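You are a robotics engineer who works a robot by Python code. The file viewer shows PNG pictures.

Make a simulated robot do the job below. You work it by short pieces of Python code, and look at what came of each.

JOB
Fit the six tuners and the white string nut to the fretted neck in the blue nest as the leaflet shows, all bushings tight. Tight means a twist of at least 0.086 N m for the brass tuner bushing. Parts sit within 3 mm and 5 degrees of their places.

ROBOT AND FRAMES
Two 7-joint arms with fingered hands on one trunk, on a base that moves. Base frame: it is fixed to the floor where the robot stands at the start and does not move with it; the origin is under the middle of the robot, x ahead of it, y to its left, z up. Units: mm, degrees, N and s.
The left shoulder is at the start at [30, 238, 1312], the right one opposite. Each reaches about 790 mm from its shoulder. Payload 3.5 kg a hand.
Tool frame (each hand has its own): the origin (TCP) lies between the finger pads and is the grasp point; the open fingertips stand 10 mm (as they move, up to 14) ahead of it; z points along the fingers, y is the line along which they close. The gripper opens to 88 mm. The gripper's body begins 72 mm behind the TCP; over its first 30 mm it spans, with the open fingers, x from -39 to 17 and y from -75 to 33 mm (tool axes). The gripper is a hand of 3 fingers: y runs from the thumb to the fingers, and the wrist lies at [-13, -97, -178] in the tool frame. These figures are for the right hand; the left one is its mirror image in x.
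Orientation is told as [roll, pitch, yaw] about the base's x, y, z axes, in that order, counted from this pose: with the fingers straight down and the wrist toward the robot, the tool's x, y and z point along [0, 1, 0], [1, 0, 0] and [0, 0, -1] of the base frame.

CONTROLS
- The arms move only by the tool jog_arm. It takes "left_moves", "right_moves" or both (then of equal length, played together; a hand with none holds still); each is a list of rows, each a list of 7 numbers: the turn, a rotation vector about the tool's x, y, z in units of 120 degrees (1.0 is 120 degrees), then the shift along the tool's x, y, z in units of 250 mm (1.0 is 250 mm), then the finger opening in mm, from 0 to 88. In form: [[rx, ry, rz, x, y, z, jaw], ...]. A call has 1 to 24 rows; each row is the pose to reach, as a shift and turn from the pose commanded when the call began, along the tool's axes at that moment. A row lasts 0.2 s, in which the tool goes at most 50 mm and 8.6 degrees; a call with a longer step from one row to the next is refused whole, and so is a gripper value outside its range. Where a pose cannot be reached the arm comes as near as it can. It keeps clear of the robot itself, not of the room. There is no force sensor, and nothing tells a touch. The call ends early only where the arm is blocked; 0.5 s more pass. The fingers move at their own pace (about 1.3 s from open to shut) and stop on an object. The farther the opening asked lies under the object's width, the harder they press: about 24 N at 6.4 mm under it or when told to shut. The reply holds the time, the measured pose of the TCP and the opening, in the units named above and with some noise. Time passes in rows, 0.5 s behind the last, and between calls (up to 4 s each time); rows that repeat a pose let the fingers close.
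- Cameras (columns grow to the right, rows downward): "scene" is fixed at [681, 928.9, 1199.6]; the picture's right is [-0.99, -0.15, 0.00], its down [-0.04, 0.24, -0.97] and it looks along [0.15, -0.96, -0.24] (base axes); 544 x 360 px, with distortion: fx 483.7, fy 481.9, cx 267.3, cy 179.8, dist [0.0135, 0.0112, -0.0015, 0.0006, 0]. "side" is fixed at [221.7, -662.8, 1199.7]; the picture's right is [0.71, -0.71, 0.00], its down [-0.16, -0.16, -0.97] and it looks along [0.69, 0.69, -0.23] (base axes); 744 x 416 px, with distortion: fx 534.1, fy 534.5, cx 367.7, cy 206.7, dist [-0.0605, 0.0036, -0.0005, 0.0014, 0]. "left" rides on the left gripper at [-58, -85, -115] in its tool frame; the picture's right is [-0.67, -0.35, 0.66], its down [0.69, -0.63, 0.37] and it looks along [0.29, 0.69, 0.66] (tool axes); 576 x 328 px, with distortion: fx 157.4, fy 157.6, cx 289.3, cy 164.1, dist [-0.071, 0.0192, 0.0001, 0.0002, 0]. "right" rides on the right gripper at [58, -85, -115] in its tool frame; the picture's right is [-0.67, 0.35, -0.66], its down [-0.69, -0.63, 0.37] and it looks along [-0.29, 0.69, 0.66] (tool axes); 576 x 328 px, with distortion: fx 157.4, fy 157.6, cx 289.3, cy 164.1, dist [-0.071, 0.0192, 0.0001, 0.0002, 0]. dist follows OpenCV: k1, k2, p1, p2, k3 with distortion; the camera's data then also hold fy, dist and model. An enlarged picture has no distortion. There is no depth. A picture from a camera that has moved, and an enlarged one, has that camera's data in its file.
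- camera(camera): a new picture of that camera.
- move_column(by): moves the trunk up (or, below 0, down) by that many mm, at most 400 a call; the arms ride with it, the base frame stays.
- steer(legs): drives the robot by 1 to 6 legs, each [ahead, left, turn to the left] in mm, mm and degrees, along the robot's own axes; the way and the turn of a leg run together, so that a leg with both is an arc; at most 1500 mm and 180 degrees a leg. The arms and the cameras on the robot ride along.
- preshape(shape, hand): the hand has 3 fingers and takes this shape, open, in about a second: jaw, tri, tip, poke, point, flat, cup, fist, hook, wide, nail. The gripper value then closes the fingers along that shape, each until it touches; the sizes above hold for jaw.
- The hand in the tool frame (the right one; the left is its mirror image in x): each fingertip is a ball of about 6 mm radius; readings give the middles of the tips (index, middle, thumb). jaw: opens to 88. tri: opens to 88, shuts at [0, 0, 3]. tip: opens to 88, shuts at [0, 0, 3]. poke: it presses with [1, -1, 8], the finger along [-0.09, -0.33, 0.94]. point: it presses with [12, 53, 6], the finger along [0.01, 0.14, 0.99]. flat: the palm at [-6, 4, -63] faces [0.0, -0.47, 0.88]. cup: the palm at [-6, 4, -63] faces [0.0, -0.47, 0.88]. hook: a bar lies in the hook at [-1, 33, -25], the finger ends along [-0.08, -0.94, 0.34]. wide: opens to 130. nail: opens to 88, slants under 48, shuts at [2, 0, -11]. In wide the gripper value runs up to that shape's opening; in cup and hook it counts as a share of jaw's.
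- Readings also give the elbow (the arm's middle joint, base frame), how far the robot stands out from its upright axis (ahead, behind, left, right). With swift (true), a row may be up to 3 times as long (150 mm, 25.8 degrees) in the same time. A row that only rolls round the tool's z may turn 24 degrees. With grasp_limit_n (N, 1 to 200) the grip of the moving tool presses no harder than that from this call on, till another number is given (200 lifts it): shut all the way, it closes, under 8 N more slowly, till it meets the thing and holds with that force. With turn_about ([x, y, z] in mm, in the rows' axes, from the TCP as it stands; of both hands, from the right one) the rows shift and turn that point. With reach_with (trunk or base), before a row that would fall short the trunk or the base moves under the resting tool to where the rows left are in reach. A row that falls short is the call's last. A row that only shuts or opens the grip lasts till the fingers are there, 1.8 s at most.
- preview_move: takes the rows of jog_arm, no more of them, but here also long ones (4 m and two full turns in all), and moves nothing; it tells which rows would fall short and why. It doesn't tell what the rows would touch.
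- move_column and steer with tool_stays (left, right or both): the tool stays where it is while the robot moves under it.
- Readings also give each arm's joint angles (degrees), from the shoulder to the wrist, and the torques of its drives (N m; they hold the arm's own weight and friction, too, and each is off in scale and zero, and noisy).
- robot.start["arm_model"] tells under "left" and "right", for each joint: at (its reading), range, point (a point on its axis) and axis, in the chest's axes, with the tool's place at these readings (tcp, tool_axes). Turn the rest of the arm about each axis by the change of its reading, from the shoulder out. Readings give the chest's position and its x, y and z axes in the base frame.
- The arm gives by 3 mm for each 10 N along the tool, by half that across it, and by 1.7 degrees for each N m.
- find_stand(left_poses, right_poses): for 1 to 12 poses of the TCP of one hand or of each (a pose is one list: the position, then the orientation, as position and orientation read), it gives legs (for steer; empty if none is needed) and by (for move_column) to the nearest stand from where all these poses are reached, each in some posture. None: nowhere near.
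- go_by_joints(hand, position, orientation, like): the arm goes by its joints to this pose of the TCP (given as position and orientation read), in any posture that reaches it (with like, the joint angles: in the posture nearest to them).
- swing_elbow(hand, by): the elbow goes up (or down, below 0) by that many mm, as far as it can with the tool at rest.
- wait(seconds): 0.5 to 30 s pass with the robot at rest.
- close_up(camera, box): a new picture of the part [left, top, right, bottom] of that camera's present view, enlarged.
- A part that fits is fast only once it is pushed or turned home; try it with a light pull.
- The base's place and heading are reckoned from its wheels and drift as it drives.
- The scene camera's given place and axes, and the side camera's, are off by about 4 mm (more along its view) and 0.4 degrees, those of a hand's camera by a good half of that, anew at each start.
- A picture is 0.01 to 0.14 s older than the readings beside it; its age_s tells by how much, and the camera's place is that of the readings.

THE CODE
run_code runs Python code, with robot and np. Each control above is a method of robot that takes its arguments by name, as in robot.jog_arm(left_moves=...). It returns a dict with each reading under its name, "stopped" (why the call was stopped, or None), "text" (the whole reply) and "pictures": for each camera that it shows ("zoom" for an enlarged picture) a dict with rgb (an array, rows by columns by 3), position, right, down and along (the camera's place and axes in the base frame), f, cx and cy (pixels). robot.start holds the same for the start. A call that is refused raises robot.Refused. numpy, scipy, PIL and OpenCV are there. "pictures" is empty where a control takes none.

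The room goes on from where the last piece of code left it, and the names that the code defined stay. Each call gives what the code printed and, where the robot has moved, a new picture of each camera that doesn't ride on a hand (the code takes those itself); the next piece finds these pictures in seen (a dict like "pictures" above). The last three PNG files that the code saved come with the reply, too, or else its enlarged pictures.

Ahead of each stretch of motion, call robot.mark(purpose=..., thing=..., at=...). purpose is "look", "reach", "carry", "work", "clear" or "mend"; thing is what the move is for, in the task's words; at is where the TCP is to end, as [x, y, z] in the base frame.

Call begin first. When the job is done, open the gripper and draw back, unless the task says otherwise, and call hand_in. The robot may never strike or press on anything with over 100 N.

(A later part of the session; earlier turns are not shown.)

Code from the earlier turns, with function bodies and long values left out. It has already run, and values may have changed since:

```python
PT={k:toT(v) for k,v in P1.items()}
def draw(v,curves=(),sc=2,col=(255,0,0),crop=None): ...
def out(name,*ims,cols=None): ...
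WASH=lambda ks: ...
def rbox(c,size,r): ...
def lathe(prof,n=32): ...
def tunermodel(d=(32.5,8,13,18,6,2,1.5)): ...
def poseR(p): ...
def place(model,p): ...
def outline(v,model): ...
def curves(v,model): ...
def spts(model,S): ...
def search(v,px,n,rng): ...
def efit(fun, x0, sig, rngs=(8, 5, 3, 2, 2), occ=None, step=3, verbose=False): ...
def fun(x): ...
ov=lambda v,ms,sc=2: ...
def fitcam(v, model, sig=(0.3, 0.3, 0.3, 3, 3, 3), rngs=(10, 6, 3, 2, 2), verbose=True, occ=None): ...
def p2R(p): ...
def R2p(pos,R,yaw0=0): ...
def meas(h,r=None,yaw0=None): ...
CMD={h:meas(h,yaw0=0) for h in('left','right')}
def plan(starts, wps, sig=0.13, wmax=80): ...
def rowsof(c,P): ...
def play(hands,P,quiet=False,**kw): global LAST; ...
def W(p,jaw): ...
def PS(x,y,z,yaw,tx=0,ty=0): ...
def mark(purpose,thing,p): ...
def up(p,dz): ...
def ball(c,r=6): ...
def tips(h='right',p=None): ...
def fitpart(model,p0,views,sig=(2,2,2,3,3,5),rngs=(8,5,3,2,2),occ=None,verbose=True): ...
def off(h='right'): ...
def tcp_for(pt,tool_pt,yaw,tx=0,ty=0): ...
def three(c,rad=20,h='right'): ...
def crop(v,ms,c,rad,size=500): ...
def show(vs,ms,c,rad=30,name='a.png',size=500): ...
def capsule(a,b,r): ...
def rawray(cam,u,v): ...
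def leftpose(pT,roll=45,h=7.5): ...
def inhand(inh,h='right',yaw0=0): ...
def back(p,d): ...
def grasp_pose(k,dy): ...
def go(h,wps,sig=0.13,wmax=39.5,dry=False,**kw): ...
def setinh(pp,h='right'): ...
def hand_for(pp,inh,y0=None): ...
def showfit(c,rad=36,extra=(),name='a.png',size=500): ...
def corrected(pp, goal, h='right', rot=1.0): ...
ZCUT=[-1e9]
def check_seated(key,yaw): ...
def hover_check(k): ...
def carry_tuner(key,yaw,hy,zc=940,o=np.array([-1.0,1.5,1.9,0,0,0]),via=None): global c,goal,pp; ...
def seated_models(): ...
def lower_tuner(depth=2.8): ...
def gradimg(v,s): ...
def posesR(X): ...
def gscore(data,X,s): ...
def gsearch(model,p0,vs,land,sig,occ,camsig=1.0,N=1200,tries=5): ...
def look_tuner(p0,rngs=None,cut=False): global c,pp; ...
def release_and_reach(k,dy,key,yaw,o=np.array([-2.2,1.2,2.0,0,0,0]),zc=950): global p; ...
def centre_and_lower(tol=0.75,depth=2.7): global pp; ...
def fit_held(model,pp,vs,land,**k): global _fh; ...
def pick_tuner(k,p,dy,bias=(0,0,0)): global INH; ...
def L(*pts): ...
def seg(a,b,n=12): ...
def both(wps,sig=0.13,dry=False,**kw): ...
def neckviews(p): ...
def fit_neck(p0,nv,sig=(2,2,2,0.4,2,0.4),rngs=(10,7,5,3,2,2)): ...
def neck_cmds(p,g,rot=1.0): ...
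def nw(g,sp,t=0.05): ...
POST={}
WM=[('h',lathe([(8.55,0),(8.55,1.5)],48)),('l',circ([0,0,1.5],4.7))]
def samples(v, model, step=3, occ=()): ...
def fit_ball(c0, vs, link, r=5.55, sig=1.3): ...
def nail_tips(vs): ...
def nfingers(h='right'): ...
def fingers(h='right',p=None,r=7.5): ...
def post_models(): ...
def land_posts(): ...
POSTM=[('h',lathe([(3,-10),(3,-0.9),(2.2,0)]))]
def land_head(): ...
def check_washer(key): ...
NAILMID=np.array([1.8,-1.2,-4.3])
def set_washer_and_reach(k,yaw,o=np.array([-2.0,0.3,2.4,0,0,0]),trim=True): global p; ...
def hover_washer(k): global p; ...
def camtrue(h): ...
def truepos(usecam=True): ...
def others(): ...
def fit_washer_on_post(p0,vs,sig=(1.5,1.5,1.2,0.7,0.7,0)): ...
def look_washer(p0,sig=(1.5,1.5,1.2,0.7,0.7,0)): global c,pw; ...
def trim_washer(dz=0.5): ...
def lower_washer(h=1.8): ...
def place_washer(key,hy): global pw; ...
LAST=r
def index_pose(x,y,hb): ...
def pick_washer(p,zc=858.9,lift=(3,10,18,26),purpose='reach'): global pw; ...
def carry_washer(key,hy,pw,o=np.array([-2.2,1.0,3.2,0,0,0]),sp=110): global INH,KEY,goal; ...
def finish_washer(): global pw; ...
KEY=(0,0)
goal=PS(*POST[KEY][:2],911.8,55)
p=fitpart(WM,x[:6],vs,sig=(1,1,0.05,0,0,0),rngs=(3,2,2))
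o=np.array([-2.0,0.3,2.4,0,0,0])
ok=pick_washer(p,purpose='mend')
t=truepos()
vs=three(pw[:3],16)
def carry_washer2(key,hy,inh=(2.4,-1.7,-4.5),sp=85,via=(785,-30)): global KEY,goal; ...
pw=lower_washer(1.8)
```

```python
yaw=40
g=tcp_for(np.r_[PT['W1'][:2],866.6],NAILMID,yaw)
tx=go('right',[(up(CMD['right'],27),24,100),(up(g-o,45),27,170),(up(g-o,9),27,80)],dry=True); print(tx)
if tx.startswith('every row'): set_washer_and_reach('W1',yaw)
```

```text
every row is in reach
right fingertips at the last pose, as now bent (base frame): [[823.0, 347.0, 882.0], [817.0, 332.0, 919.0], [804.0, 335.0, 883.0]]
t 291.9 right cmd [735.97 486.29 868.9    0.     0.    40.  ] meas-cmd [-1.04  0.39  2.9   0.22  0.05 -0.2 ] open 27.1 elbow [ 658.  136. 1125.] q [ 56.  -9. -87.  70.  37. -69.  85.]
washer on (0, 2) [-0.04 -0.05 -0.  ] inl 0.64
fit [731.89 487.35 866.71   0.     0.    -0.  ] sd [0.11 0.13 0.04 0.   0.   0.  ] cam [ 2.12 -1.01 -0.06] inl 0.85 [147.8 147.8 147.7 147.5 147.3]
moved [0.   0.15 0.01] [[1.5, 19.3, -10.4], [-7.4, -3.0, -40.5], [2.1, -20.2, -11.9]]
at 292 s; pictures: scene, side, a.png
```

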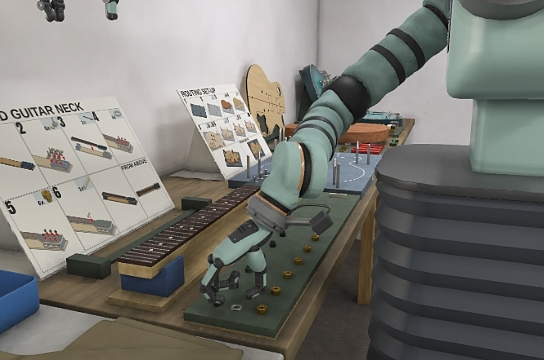

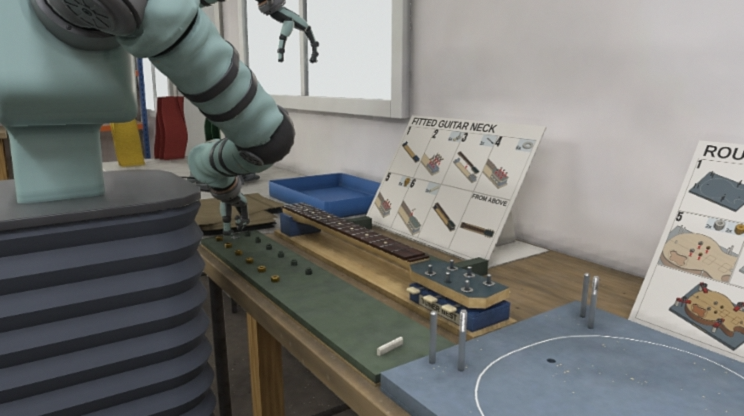

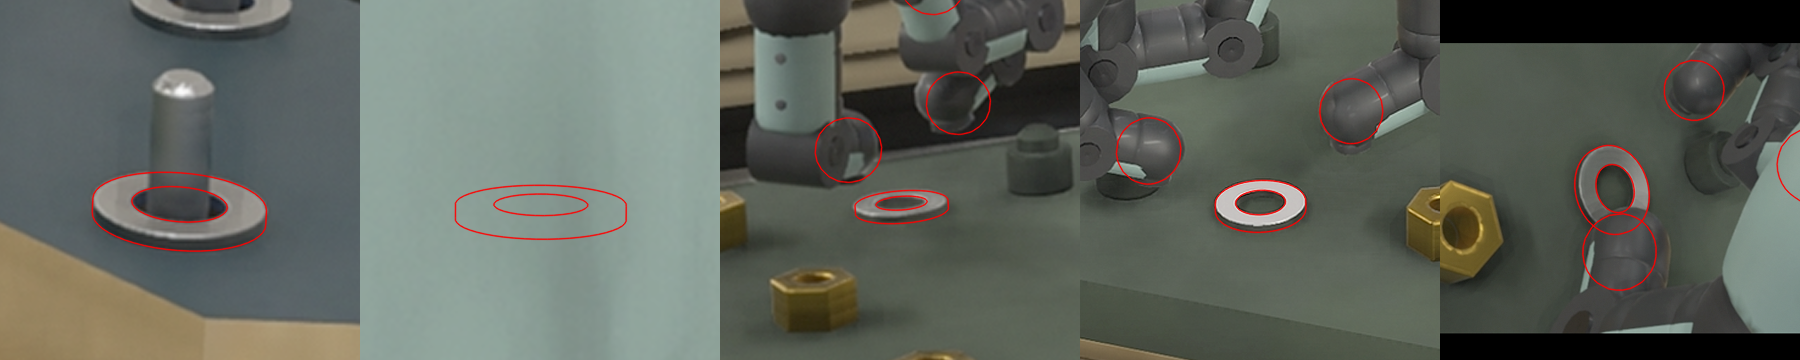

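```python
ok=pick_washer(p); print(ok)
t=truepos(); ih=p2R(CMD['right']).T@(pw[:3]-t); print('in hand',ih)
if ok:
    g=tcp_for([*POST[(0,1)][:2],911.8],(2.6,-1.9,-4.6),28); mark('carry','washer',g)
    c1=PS(752,165,893,34)
    r=go('right',[(c1,0,85)],sig=0.25,quiet=True); print(r['right_opening'],r['right_fingertips'])
    if r['right_opening']>4:
        cc=meas('right')[:3]+[0,0,4]; vs=three(cc,16); out('c.png',*[crop(v,[],cc,18,400) for v in vs])
```

```text
true-cmd by reading [-2.68  1.26  1.64] by camera [-2.67  1.43  3.46]
shift [ 1.16 -1.12 -9.74  0.    0.    0.  ]
0.2 [[4.0, 3.8, -10.2], [-7.4, -3.0, -40.5], [2.2, -7.9, -11.6]] [-0.46  0.93  3.44  0.22  0.05 -0.2 ]
False
true-cmd by reading [-2.1   1.8   2.18] by camera [-3.84  2.55 13.2 ]
in hand [-528.09 -282.38  -49.52]
at 295 s; pictures: scene, side
```

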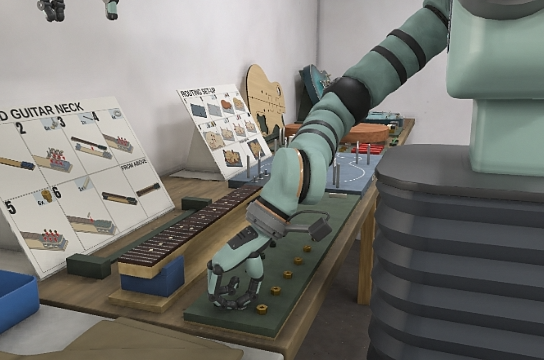

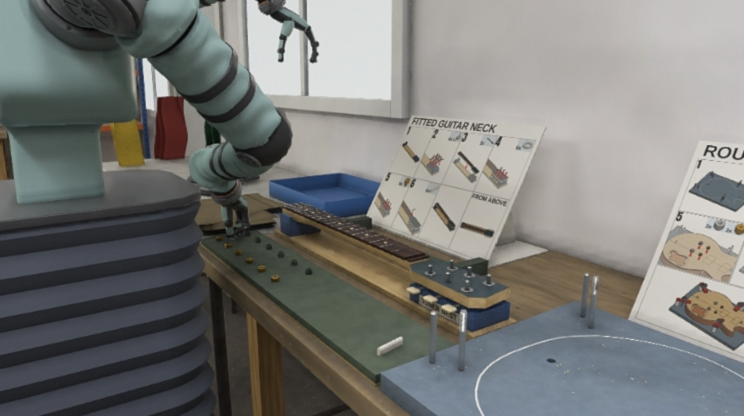

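```python
cc=np.r_[PT['W1'][:2],872]; vs=three(cc,26); out('a.png',*[crop(v,[place(WM,p)],cc,28,620) for v in vs])
```

```text
at 295 s; pictures: a.png
```

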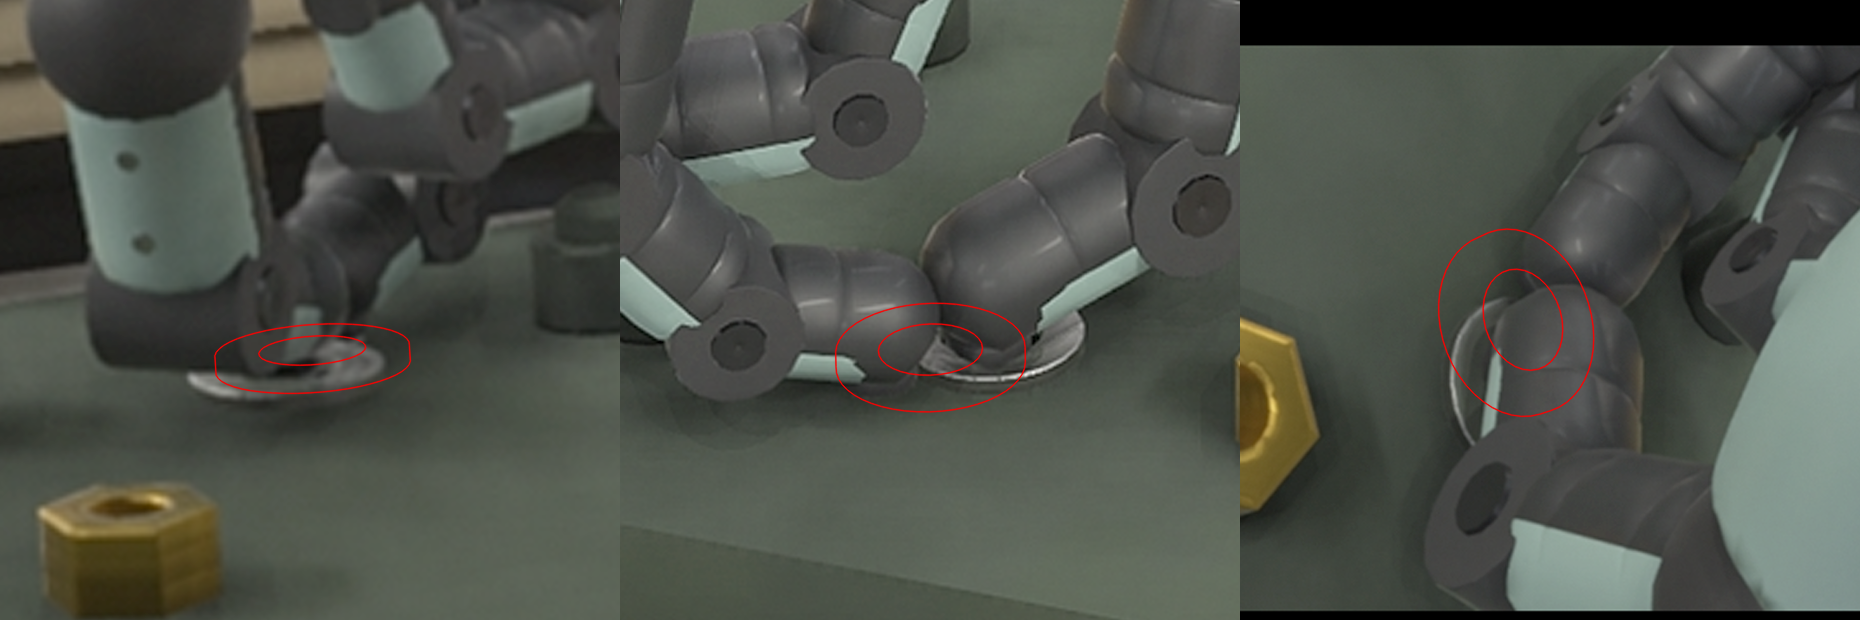

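```python
c0=CMD['right'].copy(); d=p2R(c0)@np.array([1.0,-6.5,0]); c1=up(c0,9); c1[:2]+=d[:2]; mark('mend','washer',c1)
go('right',[(up(c0,5),0,30),(c1,27,20,0.5)],sig=0.1)
X=np.array([p[0]+d[0],p[1]+d[1],866.7]); vs=three(X+[0,0,6],28); ZCUT[0]=-1e9
p=fit_held(WM,PS(*X,0),vs,[],sig=(2.5,2.5,0.05,0,0,0)); showfit(X+[0,0,6],30,extra=[tips()]); print(LAST['right_fingertips'])
```

```text
t 296.3 right cmd [731.51 481.76 868.16   0.     0.    40.  ] meas-cmd [-0.02  0.07  3.34  0.14 -0.01 -0.2 ] open 26.3 elbow [ 657.  130. 1125.] q [ 55.  -8. -87.  71.  37. -70.  86.]
fit [728.52 481.91 866.73   0.     0.     0.  ] sd [0.11 0.13 0.05 0.   0.   0.  ] cam [ 2.06 -1.95 -0.35] inl 0.81 [139.4 139.1 139.  138.3 138.2]
[[1.1, 18.6, -9.9], [-7.4, -3.0, -40.5], [1.5, -20.1, -10.9]]
at 296 s; pictures: scene, side, a.png
```

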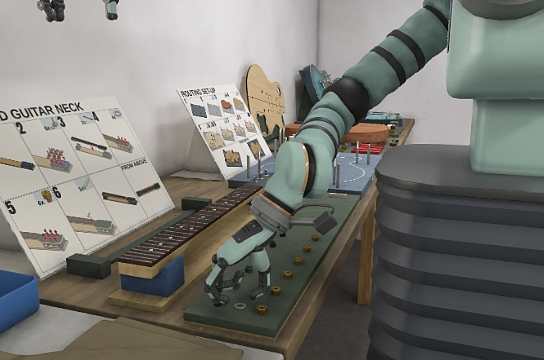

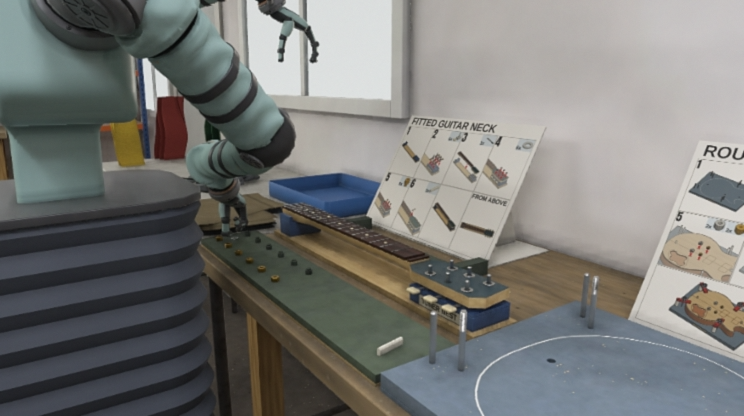

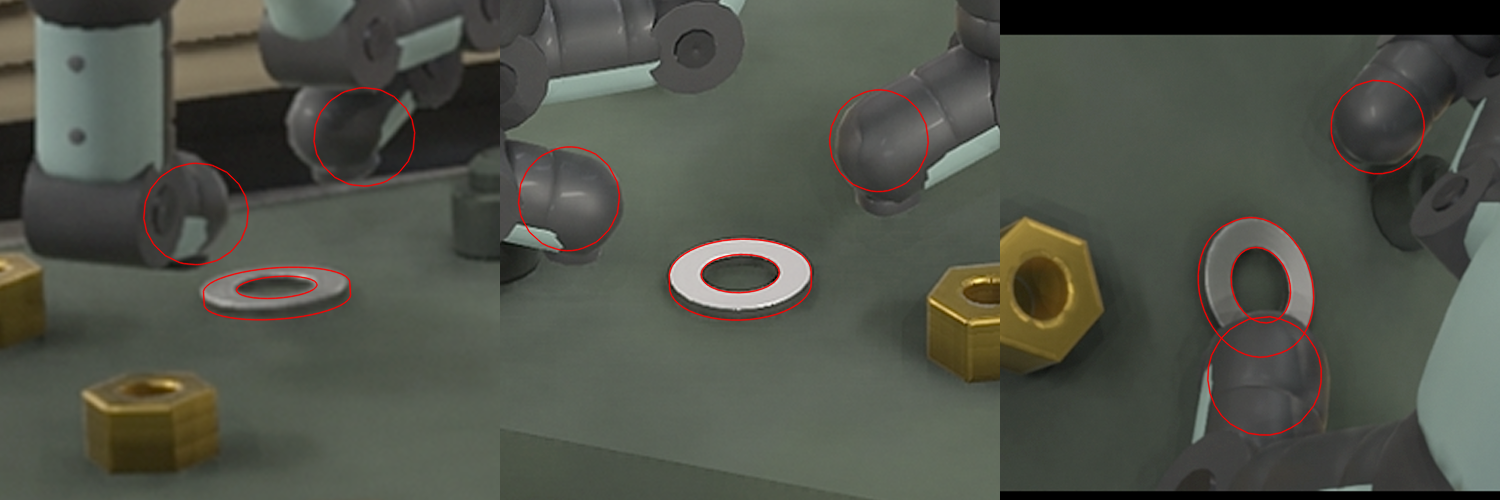

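```python
ok=pick_washer(p,zc=857.1,lift=(4,11,19,27),purpose='mend'); print(ok)
if ok:
    t=truepos(); ih=p2R(CMD['right']).T@(pw[:3]-t); print('in hand',ih)
    vs=three(pw[:3],16); out('b.png',*[crop(v,[],pw[:3],18,620) for v in vs])
```

```text
true-cmd by reading [-1.65  0.93  2.09] by camera [-2.29  2.3   2.96]
shift [  1.76  -2.42 -10.83   0.     0.     0.  ]
17.0 [[1.8, 12.3, -10.5], [-7.4, -3.0, -40.5], [1.5, -14.7, -10.6]] [ 0.04  1.01  3.97  0.28 -0.03 -0.2 ]
10.0 [[3.5, 9.9, -10.6], [-6.7, -3.3, -46.9], [2.0, -14.2, -11.2]]
fit [727.96 481.27 892.08  -1.9    3.47   0.  ] sd [0.23 0.4  0.21 0.81 0.81 0.  ] cam [ 1.65 -1.21 -0.84] inl 0.73 [87.1 87.  86.9 86.4 86. ]
True
true-cmd by reading [-0.78  0.91  1.63] by camera [-3.28  1.89  2.93]
in hand [ 2.15 -1.95 -5.19]
at 299 s; pictures: scene, side, b.png
```

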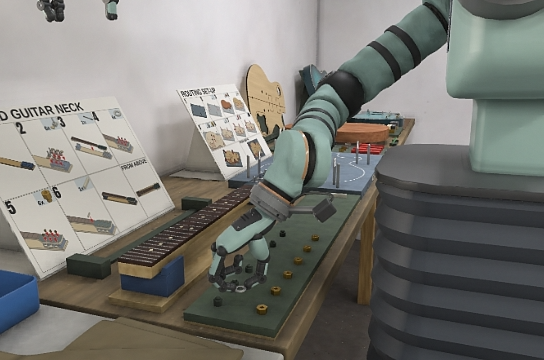

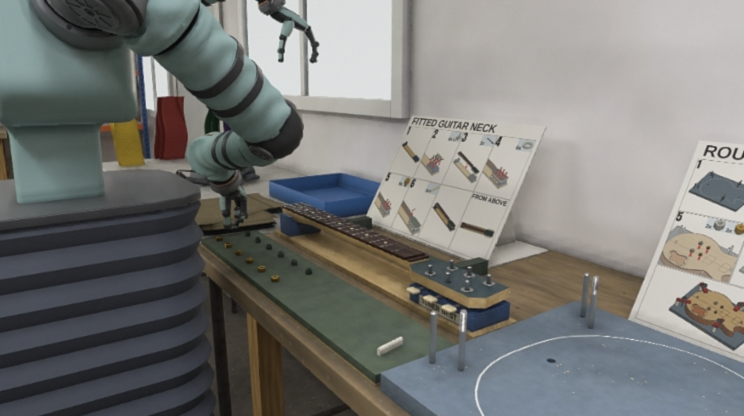

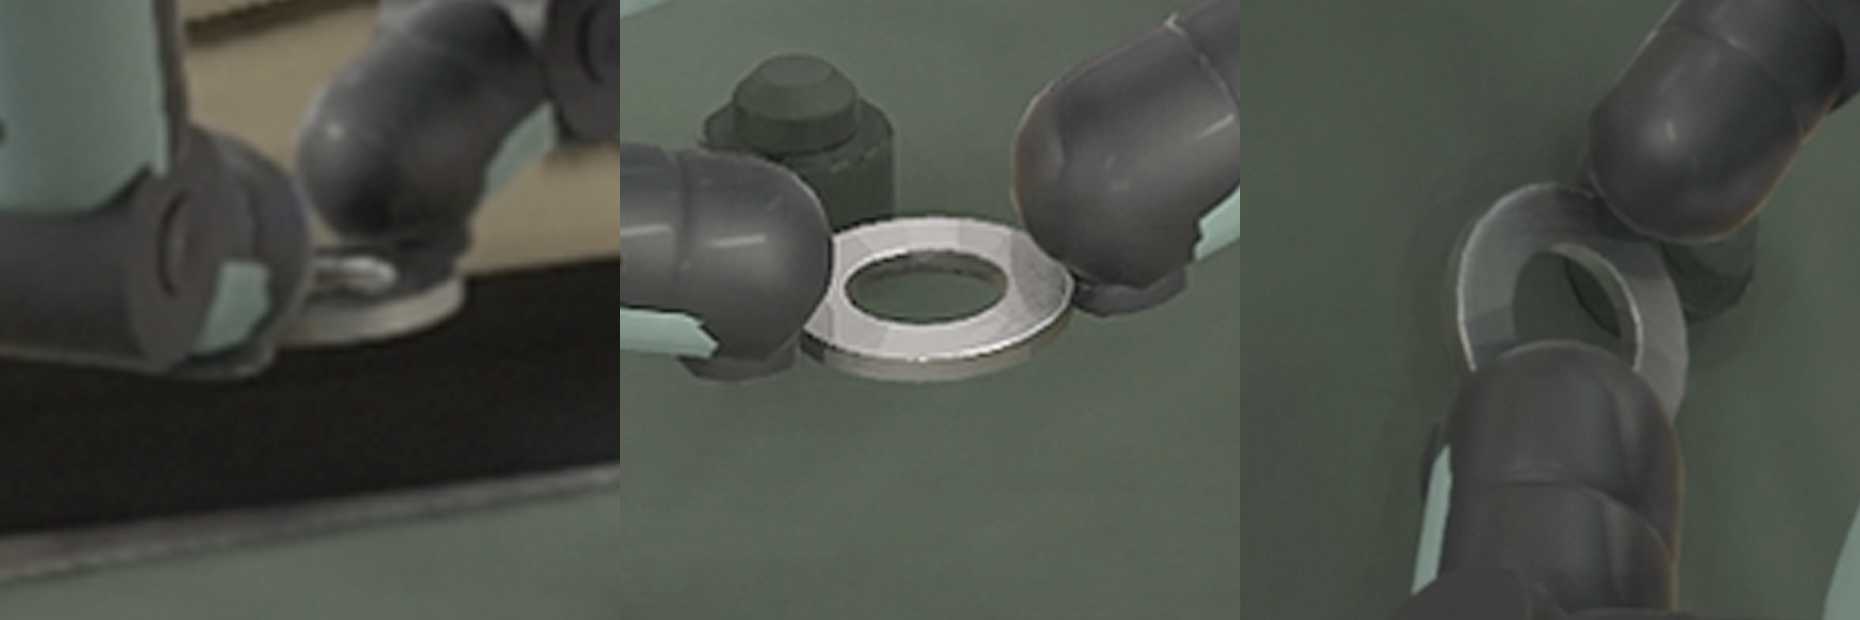

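```python
g=tcp_for([*POST[(0,1)][:2],911.8],(2.3,-1.9,-5),28); mark('carry','washer',g)
c1=PS(752,165,895,33)
r=go('right',[(c1,0,85)],sig=0.25,quiet=True); print(r['right_opening'],r['right_fingertips'])
if r['right_opening']>4:
    pw=carry_washer2((0,1),28,inh=(2.3,-1.9,-4.9),via=(785,5)); print(efit.inl,efit.sd[:3])
```

```text
8.6 [[2.5, 8.6, -9.6], [-7.0, -2.0, -47.9], [1.4, -15.6, -11.0]]
8.8 [-2.7   0.16  2.4   0.14 -0.04  0.  ]
fit [856.03 -58.46 931.6    0.85   0.56  28.  ] sd [0.25 0.19 0.16 1.13 1.12 0.  ] cam [ 0.6  -1.79  0.01] inl 0.75 [120.8 120.1 120.  118.7 118.3]
err [-1.53 -0.1  19.8   0.85  0.56] 8.8
0.7525116799243534 [0.25 0.19 0.16]
at 310 s; pictures: scene, side, a.png
```

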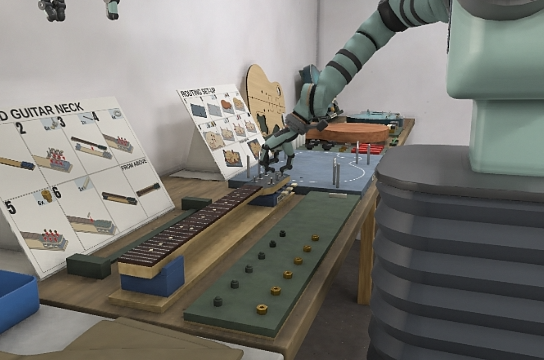

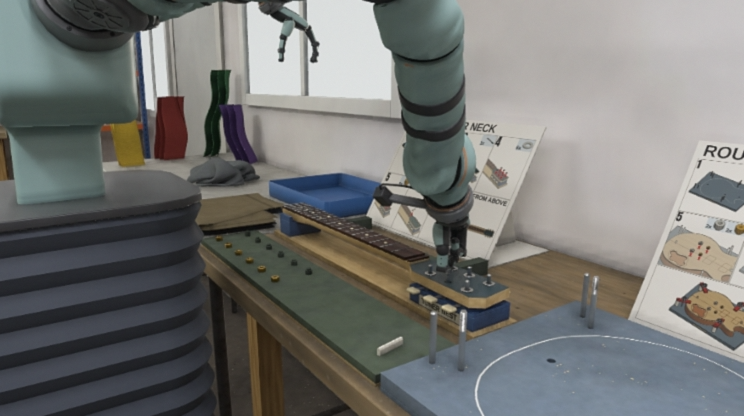

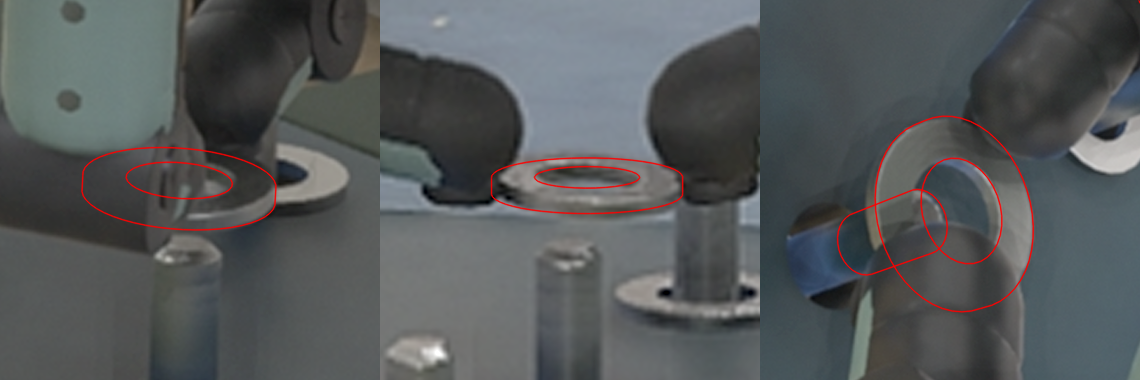

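```python
pw=lower_washer(1.8)
W10=check_washer((1,0))
```

```text
fit [858.13 -57.52 913.64  -0.03   0.11  28.  ] sd [0.38 0.32 0.14] inl 0.79
err [ 0.57  0.84  1.84 -0.03  0.11] 8.8
washer on (1, 0) [-0.   -0.93  0.04] inl 0.54
at 311 s; pictures: scene, side, a.png
```

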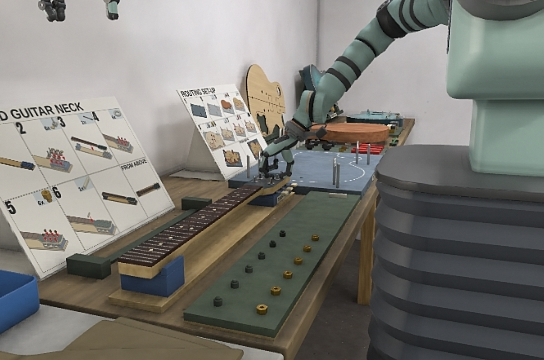

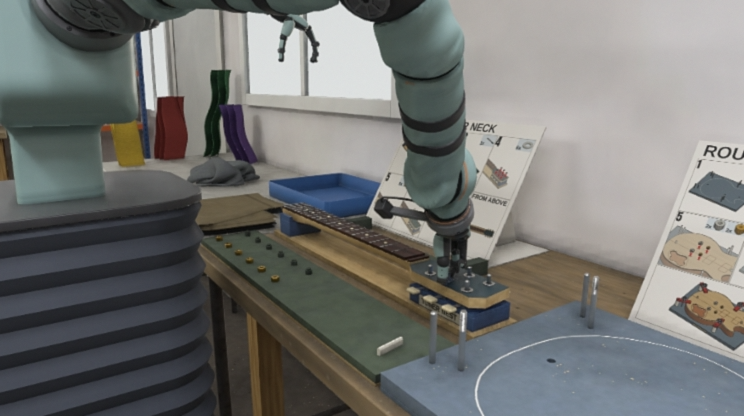

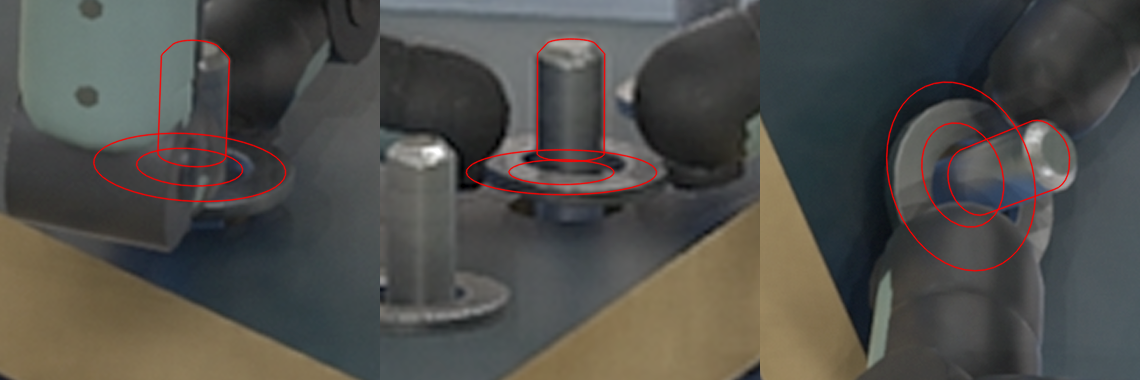

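```python
c=up(goal,2.5)[:3]; vs=three(c,22); ZCUT[0]=-1e9
pq=fit_held(WM,up(goal,2.3),vs,land_head(),sig=(1.2,1.2,1,2,2,0),other=others()+place(POSTM,POST[KEY])); print(pq-goal)
out('a.png',*[crop(v,[],c,14,560) for v in vs],*[crop(v,[m],c,14,560) for v,m in fit_held.f],cols=3)
```

```text
fit [857.5  -59.18 914.38  -0.29  -0.22  28.  ] sd [0.23 0.18 0.16 1.01 1.14 0.  ] cam [ 1.29 -0.37 -0.35] inl 0.74 [101.8 101.6 101.5 100.8  99.9]
[-0.06 -0.81  2.58 -0.29 -0.22  0.  ]
at 311 s; pictures: a.png
```

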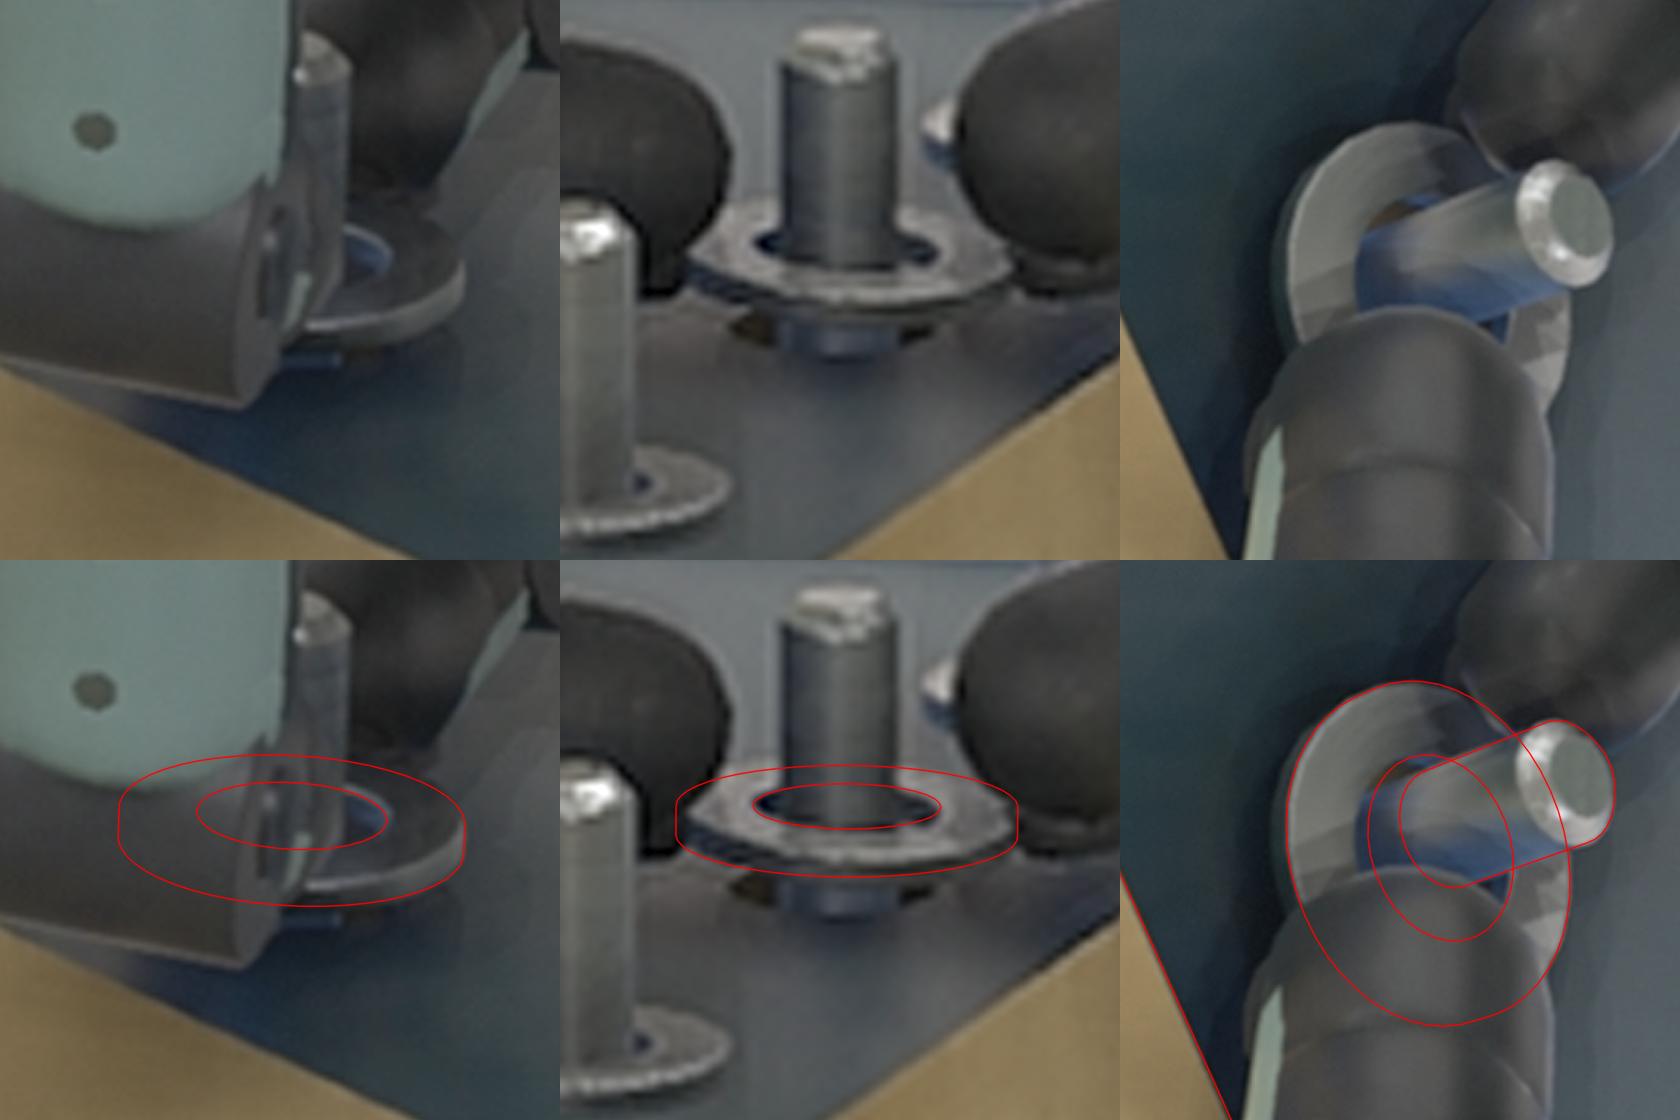

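```python
pw=pq.copy()
c1=CMD['right'].copy(); c1[:2]+=0.8*(goal[:2]-pw[:2]); c1[2]+=goal[2]+0.6-pw[2]
P=plan([W(CMD['right'],0)],[([W(c1,0)],8,0.2)],0.1,39)
play(['right'],np.vstack([P,W(c1,0),W(c1,22)]),quiet=True); print(c1,off())
w10=np.r_[POST[(1,0)][:2]+[0.3,-1.7],911.8]
g=tcp_for(w10,[2.4,-1.6,-4.3],28); mark('mend','washer',g)
b=up(g-np.array([-2.2,1.0,2.5,0,0,0]),18.5); a=up(c1,20)
go('right',[(up(c1,15),22,50),(a,23,50),(up(b,1.5),25,80),(b,25,30)],sig=0.12)
ims=check_washer((0,1)); KEY=(1,0); c=w10+[0,0,8]; vs=three(c,26); ZCUT[0]=-1e9
p=fit_held(WM,PS(*w10,0),vs,land_head(),sig=(0.7,0.7,0.05,0,0,0),other=others()+place(POSTM,POST[KEY])); print(p[:2]-POST[KEY][:2])
out('a.png',*ims,*[crop(v,[m,tips()],c,26,360) for v,m in fit_held.f])
```

```text
[863.86 -59.87 904.72   0.     0.    28.  ] [-2.59  0.32  2.58  0.14 -0.04  0.  ]
t 315.0 right cmd [906.8  -22.74 923.5    0.     0.    28.  ] meas-cmd [-1.45  0.08  3.2   0.14 -0.04  0.  ] open 23.2 elbow [ 656. -198. 1307.] q [  72.   67. -110.   94.   46.  -14.   60.]
washer on (0, 1) [ 0.22 -0.16  0.01] inl 0.94
fit [902.49 -20.2  911.8   -0.     0.    -0.  ] sd [0.13 0.16 0.05 0.   0.   0.  ] cam [ 0.93 -0.84 -1.68] inl 0.77 [139.8 139.8 139.2 139.1 138.8]
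[ 0.73 -1.53]
at 315 s; pictures: scene, side, a.png
```

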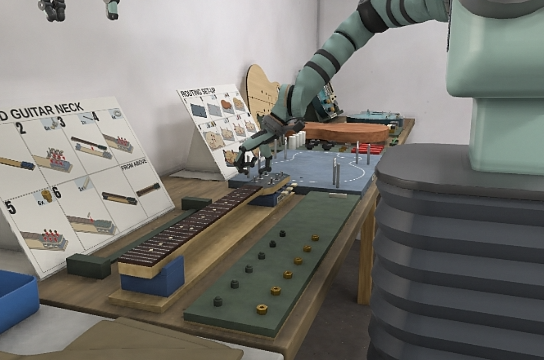

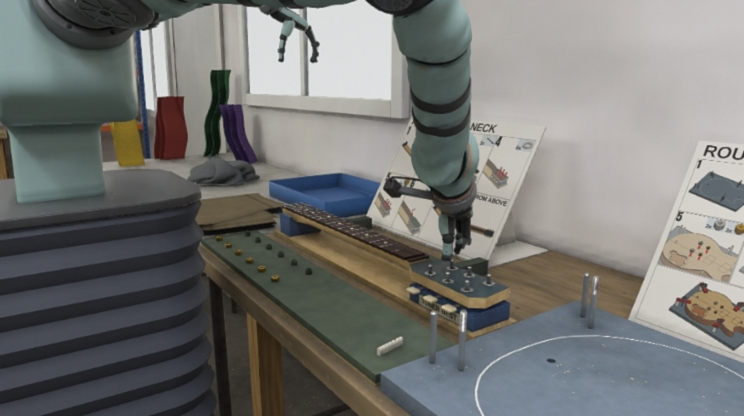

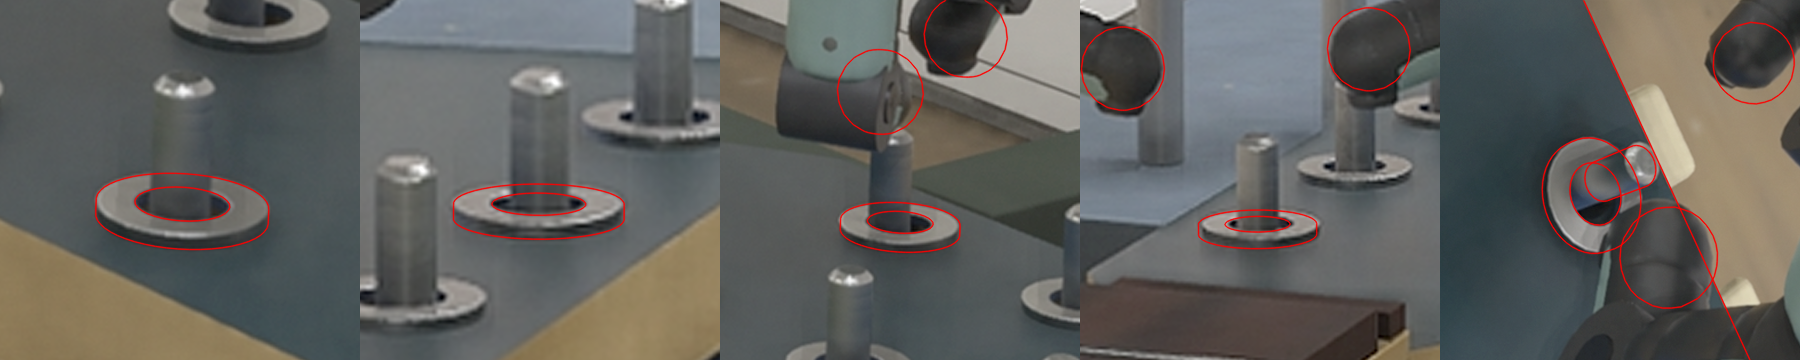

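```python
p[:2]=POST[KEY][:2]+[0.6,-1.6]; goal=PS(*POST[KEY][:2],911.8,28)
t=truepos(); g=tcp_for(p[:3],[2.3,-1.9,0],28); c1=CMD['right'].copy(); c1[:2]+=g[:2]-t[:2]; c1[2]=903.4; print(c1-CMD['right'])
mark('mend','washer',up(c1,3))
P=plan([W(CMD['right'],25)],[([W(up(c1,12),18)],25),([W(c1,18)],22)],0.1,39); P[:,6]=18
r=play(['right'],np.vstack([P,W(c1,18),W(c1,0)]),grasp_limit_n=5,quiet=True); print(r['right_opening'],r['right_fingertips'],off())
if r['right_opening']>5:
    c2=up(c1,2.2); c2[:2]+=goal[:2]-p[:2]
    r=play(['right'],np.array([W(up(c1,1.8),0),W(c2,0),W(c2,0)]),quiet=True); print(r['right_opening'])
def look_w2(h=1.0):
    c=up(goal,2.5)[:3]; vs=three(c,22); ZCUT[0]=-1e9
    pq=fit_held(WM,up(goal,h),vs,land_head(),sig=(1.2,1.2,1,2,2,0),other=others()+place(POSTM,POST[KEY])); print(pq-goal)
    out('a.png',*[crop(v,[m],c,15,500) for v,m in fit_held.f],cols=3); return pq
pq=look_w2()
```

```text
true-cmd by reading [-1.36  1.53  3.58] by camera [-3.79  2.2   4.98]
[  1.18  -0.55 -20.1    0.     0.     0.  ]
7.8 [[3.4, 8.1, -12.4], [-6.6, -2.9, -40.5], [1.7, -10.6, -13.0]] [-3.4   1.39  3.4   0.14 -0.04  0.  ]
3.9
fit [900.57 -19.44 913.15  -0.95   2.31  28.  ] sd [0.32 0.28 0.29 1.41 1.51 0.  ] cam [-0.56 -1.16 -0.93] inl 0.76 [68.1 68.  67.9 67.8 66.8]
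[-1.19 -0.77  1.35 -0.95  2.31 -0.  ]
at 319 s; pictures: scene, side, a.png
```

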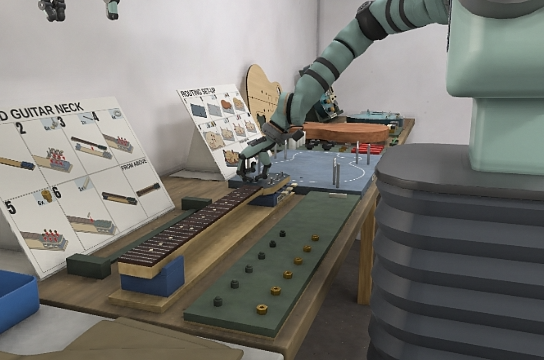

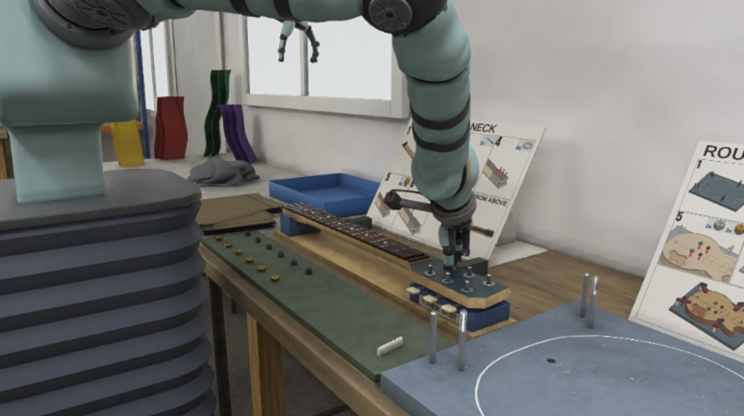

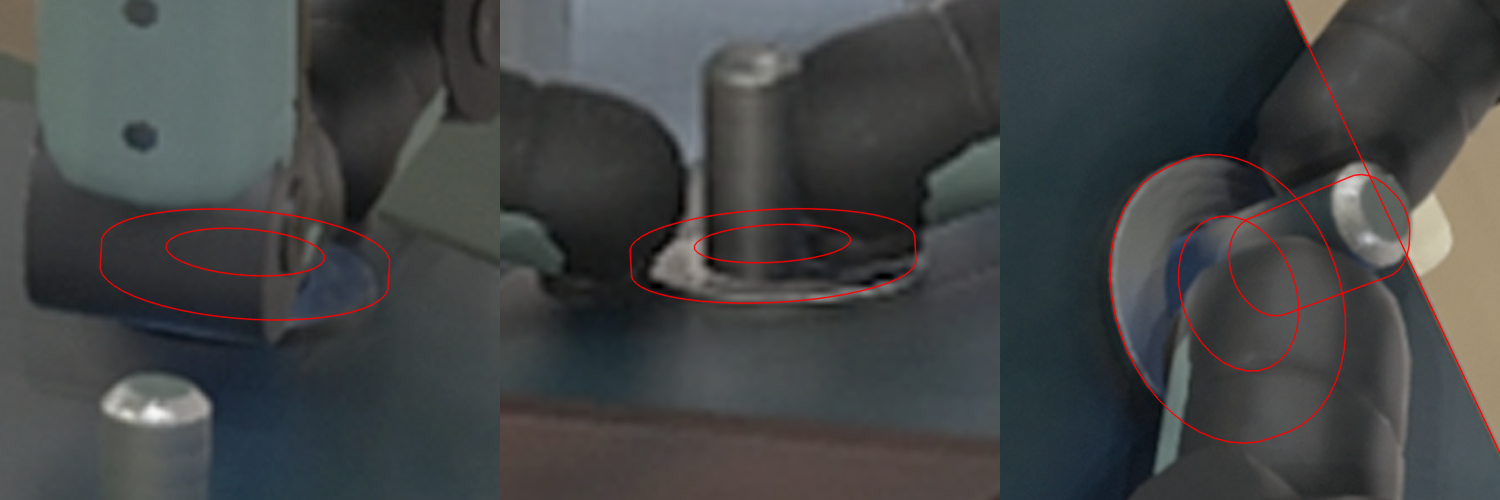

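```python
c2=CMD['right'].copy(); c3=up(c2,4)
r=play(['right'],np.array([W(up(c2,0.5),20),W(up(c2,2.5),20),W(c3,20),W(c3,20)]),quiet=True); print(r['right_opening'],r['right_fingertips'],off())
c=up(goal,2.5)[:3]; vs=three(c,24); ZCUT[0]=-1e9
pq=fit_held(WM,goal,vs,land_head(),sig=(1.2,1.2,0.05,0,0,0),other=others()+place(POSTM,POST[KEY])); print(pq-goal)
out('a.png',*[crop(v,[m,tips()],c,24,600) for v,m in fit_held.f],cols=3); print(truepos()-CMD['right'][:3],CMD['right'])
```

```text
20.6 [[1.7, 17.5, -10.3], [-6.6, -3.0, -40.4], [1.7, -17.6, -12.1]] [-1.19  0.41  2.    0.14 -0.04  0.  ]
fit [900.91 -18.82 911.8    0.    -0.    28.  ] sd [0.16 0.24 0.05 0.   0.   0.  ] cam [ 0.35 -1.76 -0.49] inl 0.63 [100.4 100.   99.8  99.8  98. ]
[-0.85 -0.15  0.    0.   -0.    0.  ]
true-cmd by reading [-1.1   1.86  2.38] by camera [-1.83  2.18  3.31]
[-1.72  1.95  2.89] [907.38 -21.68 909.6    0.     0.    28.  ]
at 321 s; pictures: scene, side, a.png
```

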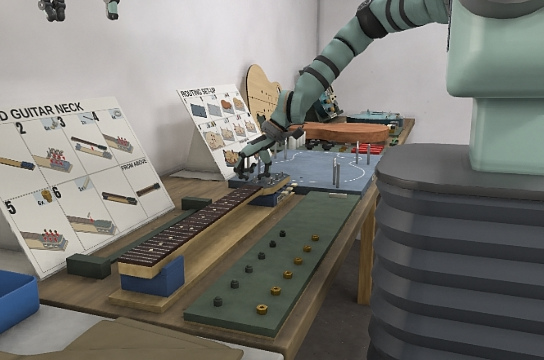

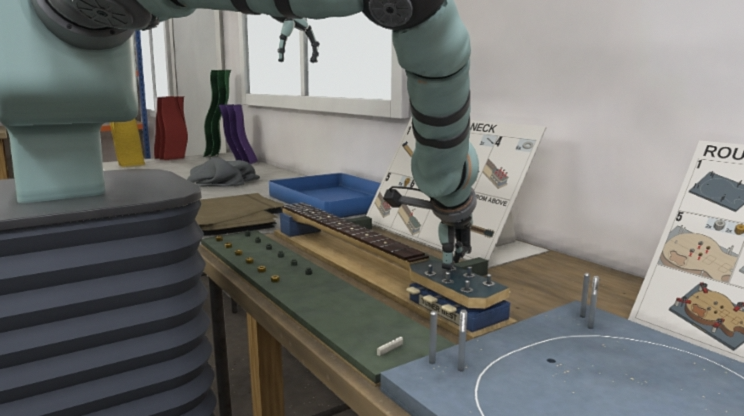

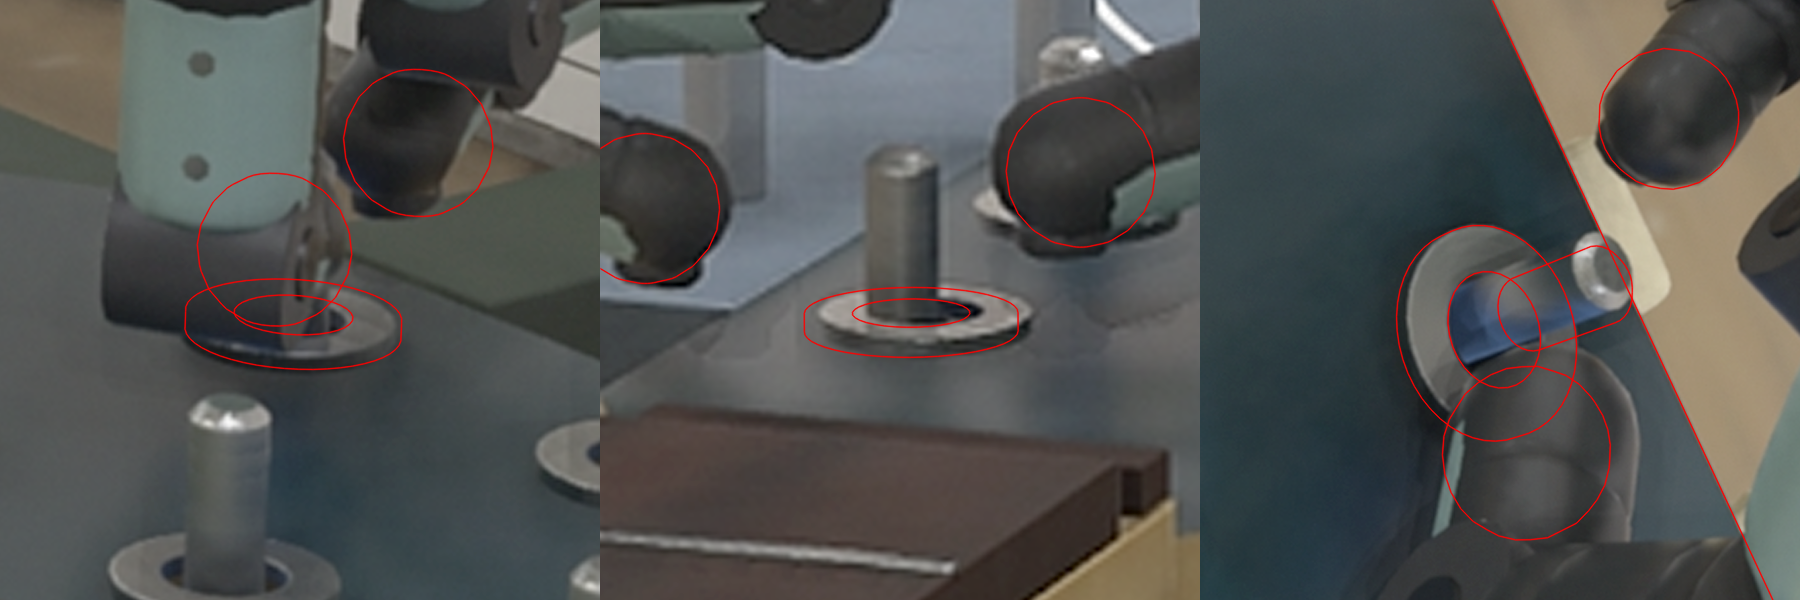

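```python
c0=CMD['right'].copy(); R=p2R(c0); ex,ey=R[:,0],R[:,1]
c1=c0.copy(); c1[:3]+=-2.8*ey+0.5*ex; c1[2]=902.3; c2=c1.copy(); c2[:3]+=3.6*ey
mark('mend','washer',up(c2,3))
go('right',[(up(c1,5),20,15,0.25),(c1,20,15),(c1,20,10,0.15),(c2,20,6)],sig=0.08)
c=up(goal,2.5)[:3]; vs=three(c,24)
out('a.png',*[crop(v,[place(WM,goal),place(POSTM,POST[KEY])],c,16,600) for v in vs],cols=3)
```

```text
t 322.7 right cmd [907.85 -20.87 902.3    0.     0.    28.  ] meas-cmd [-2.39 -0.85  4.    0.18 -0.13  0.  ] open 20.4 elbow [ 657. -191. 1289.] q [  68.   65. -107.   91.   44.  -14.   60.]
at 323 s; pictures: scene, side, a.png
```

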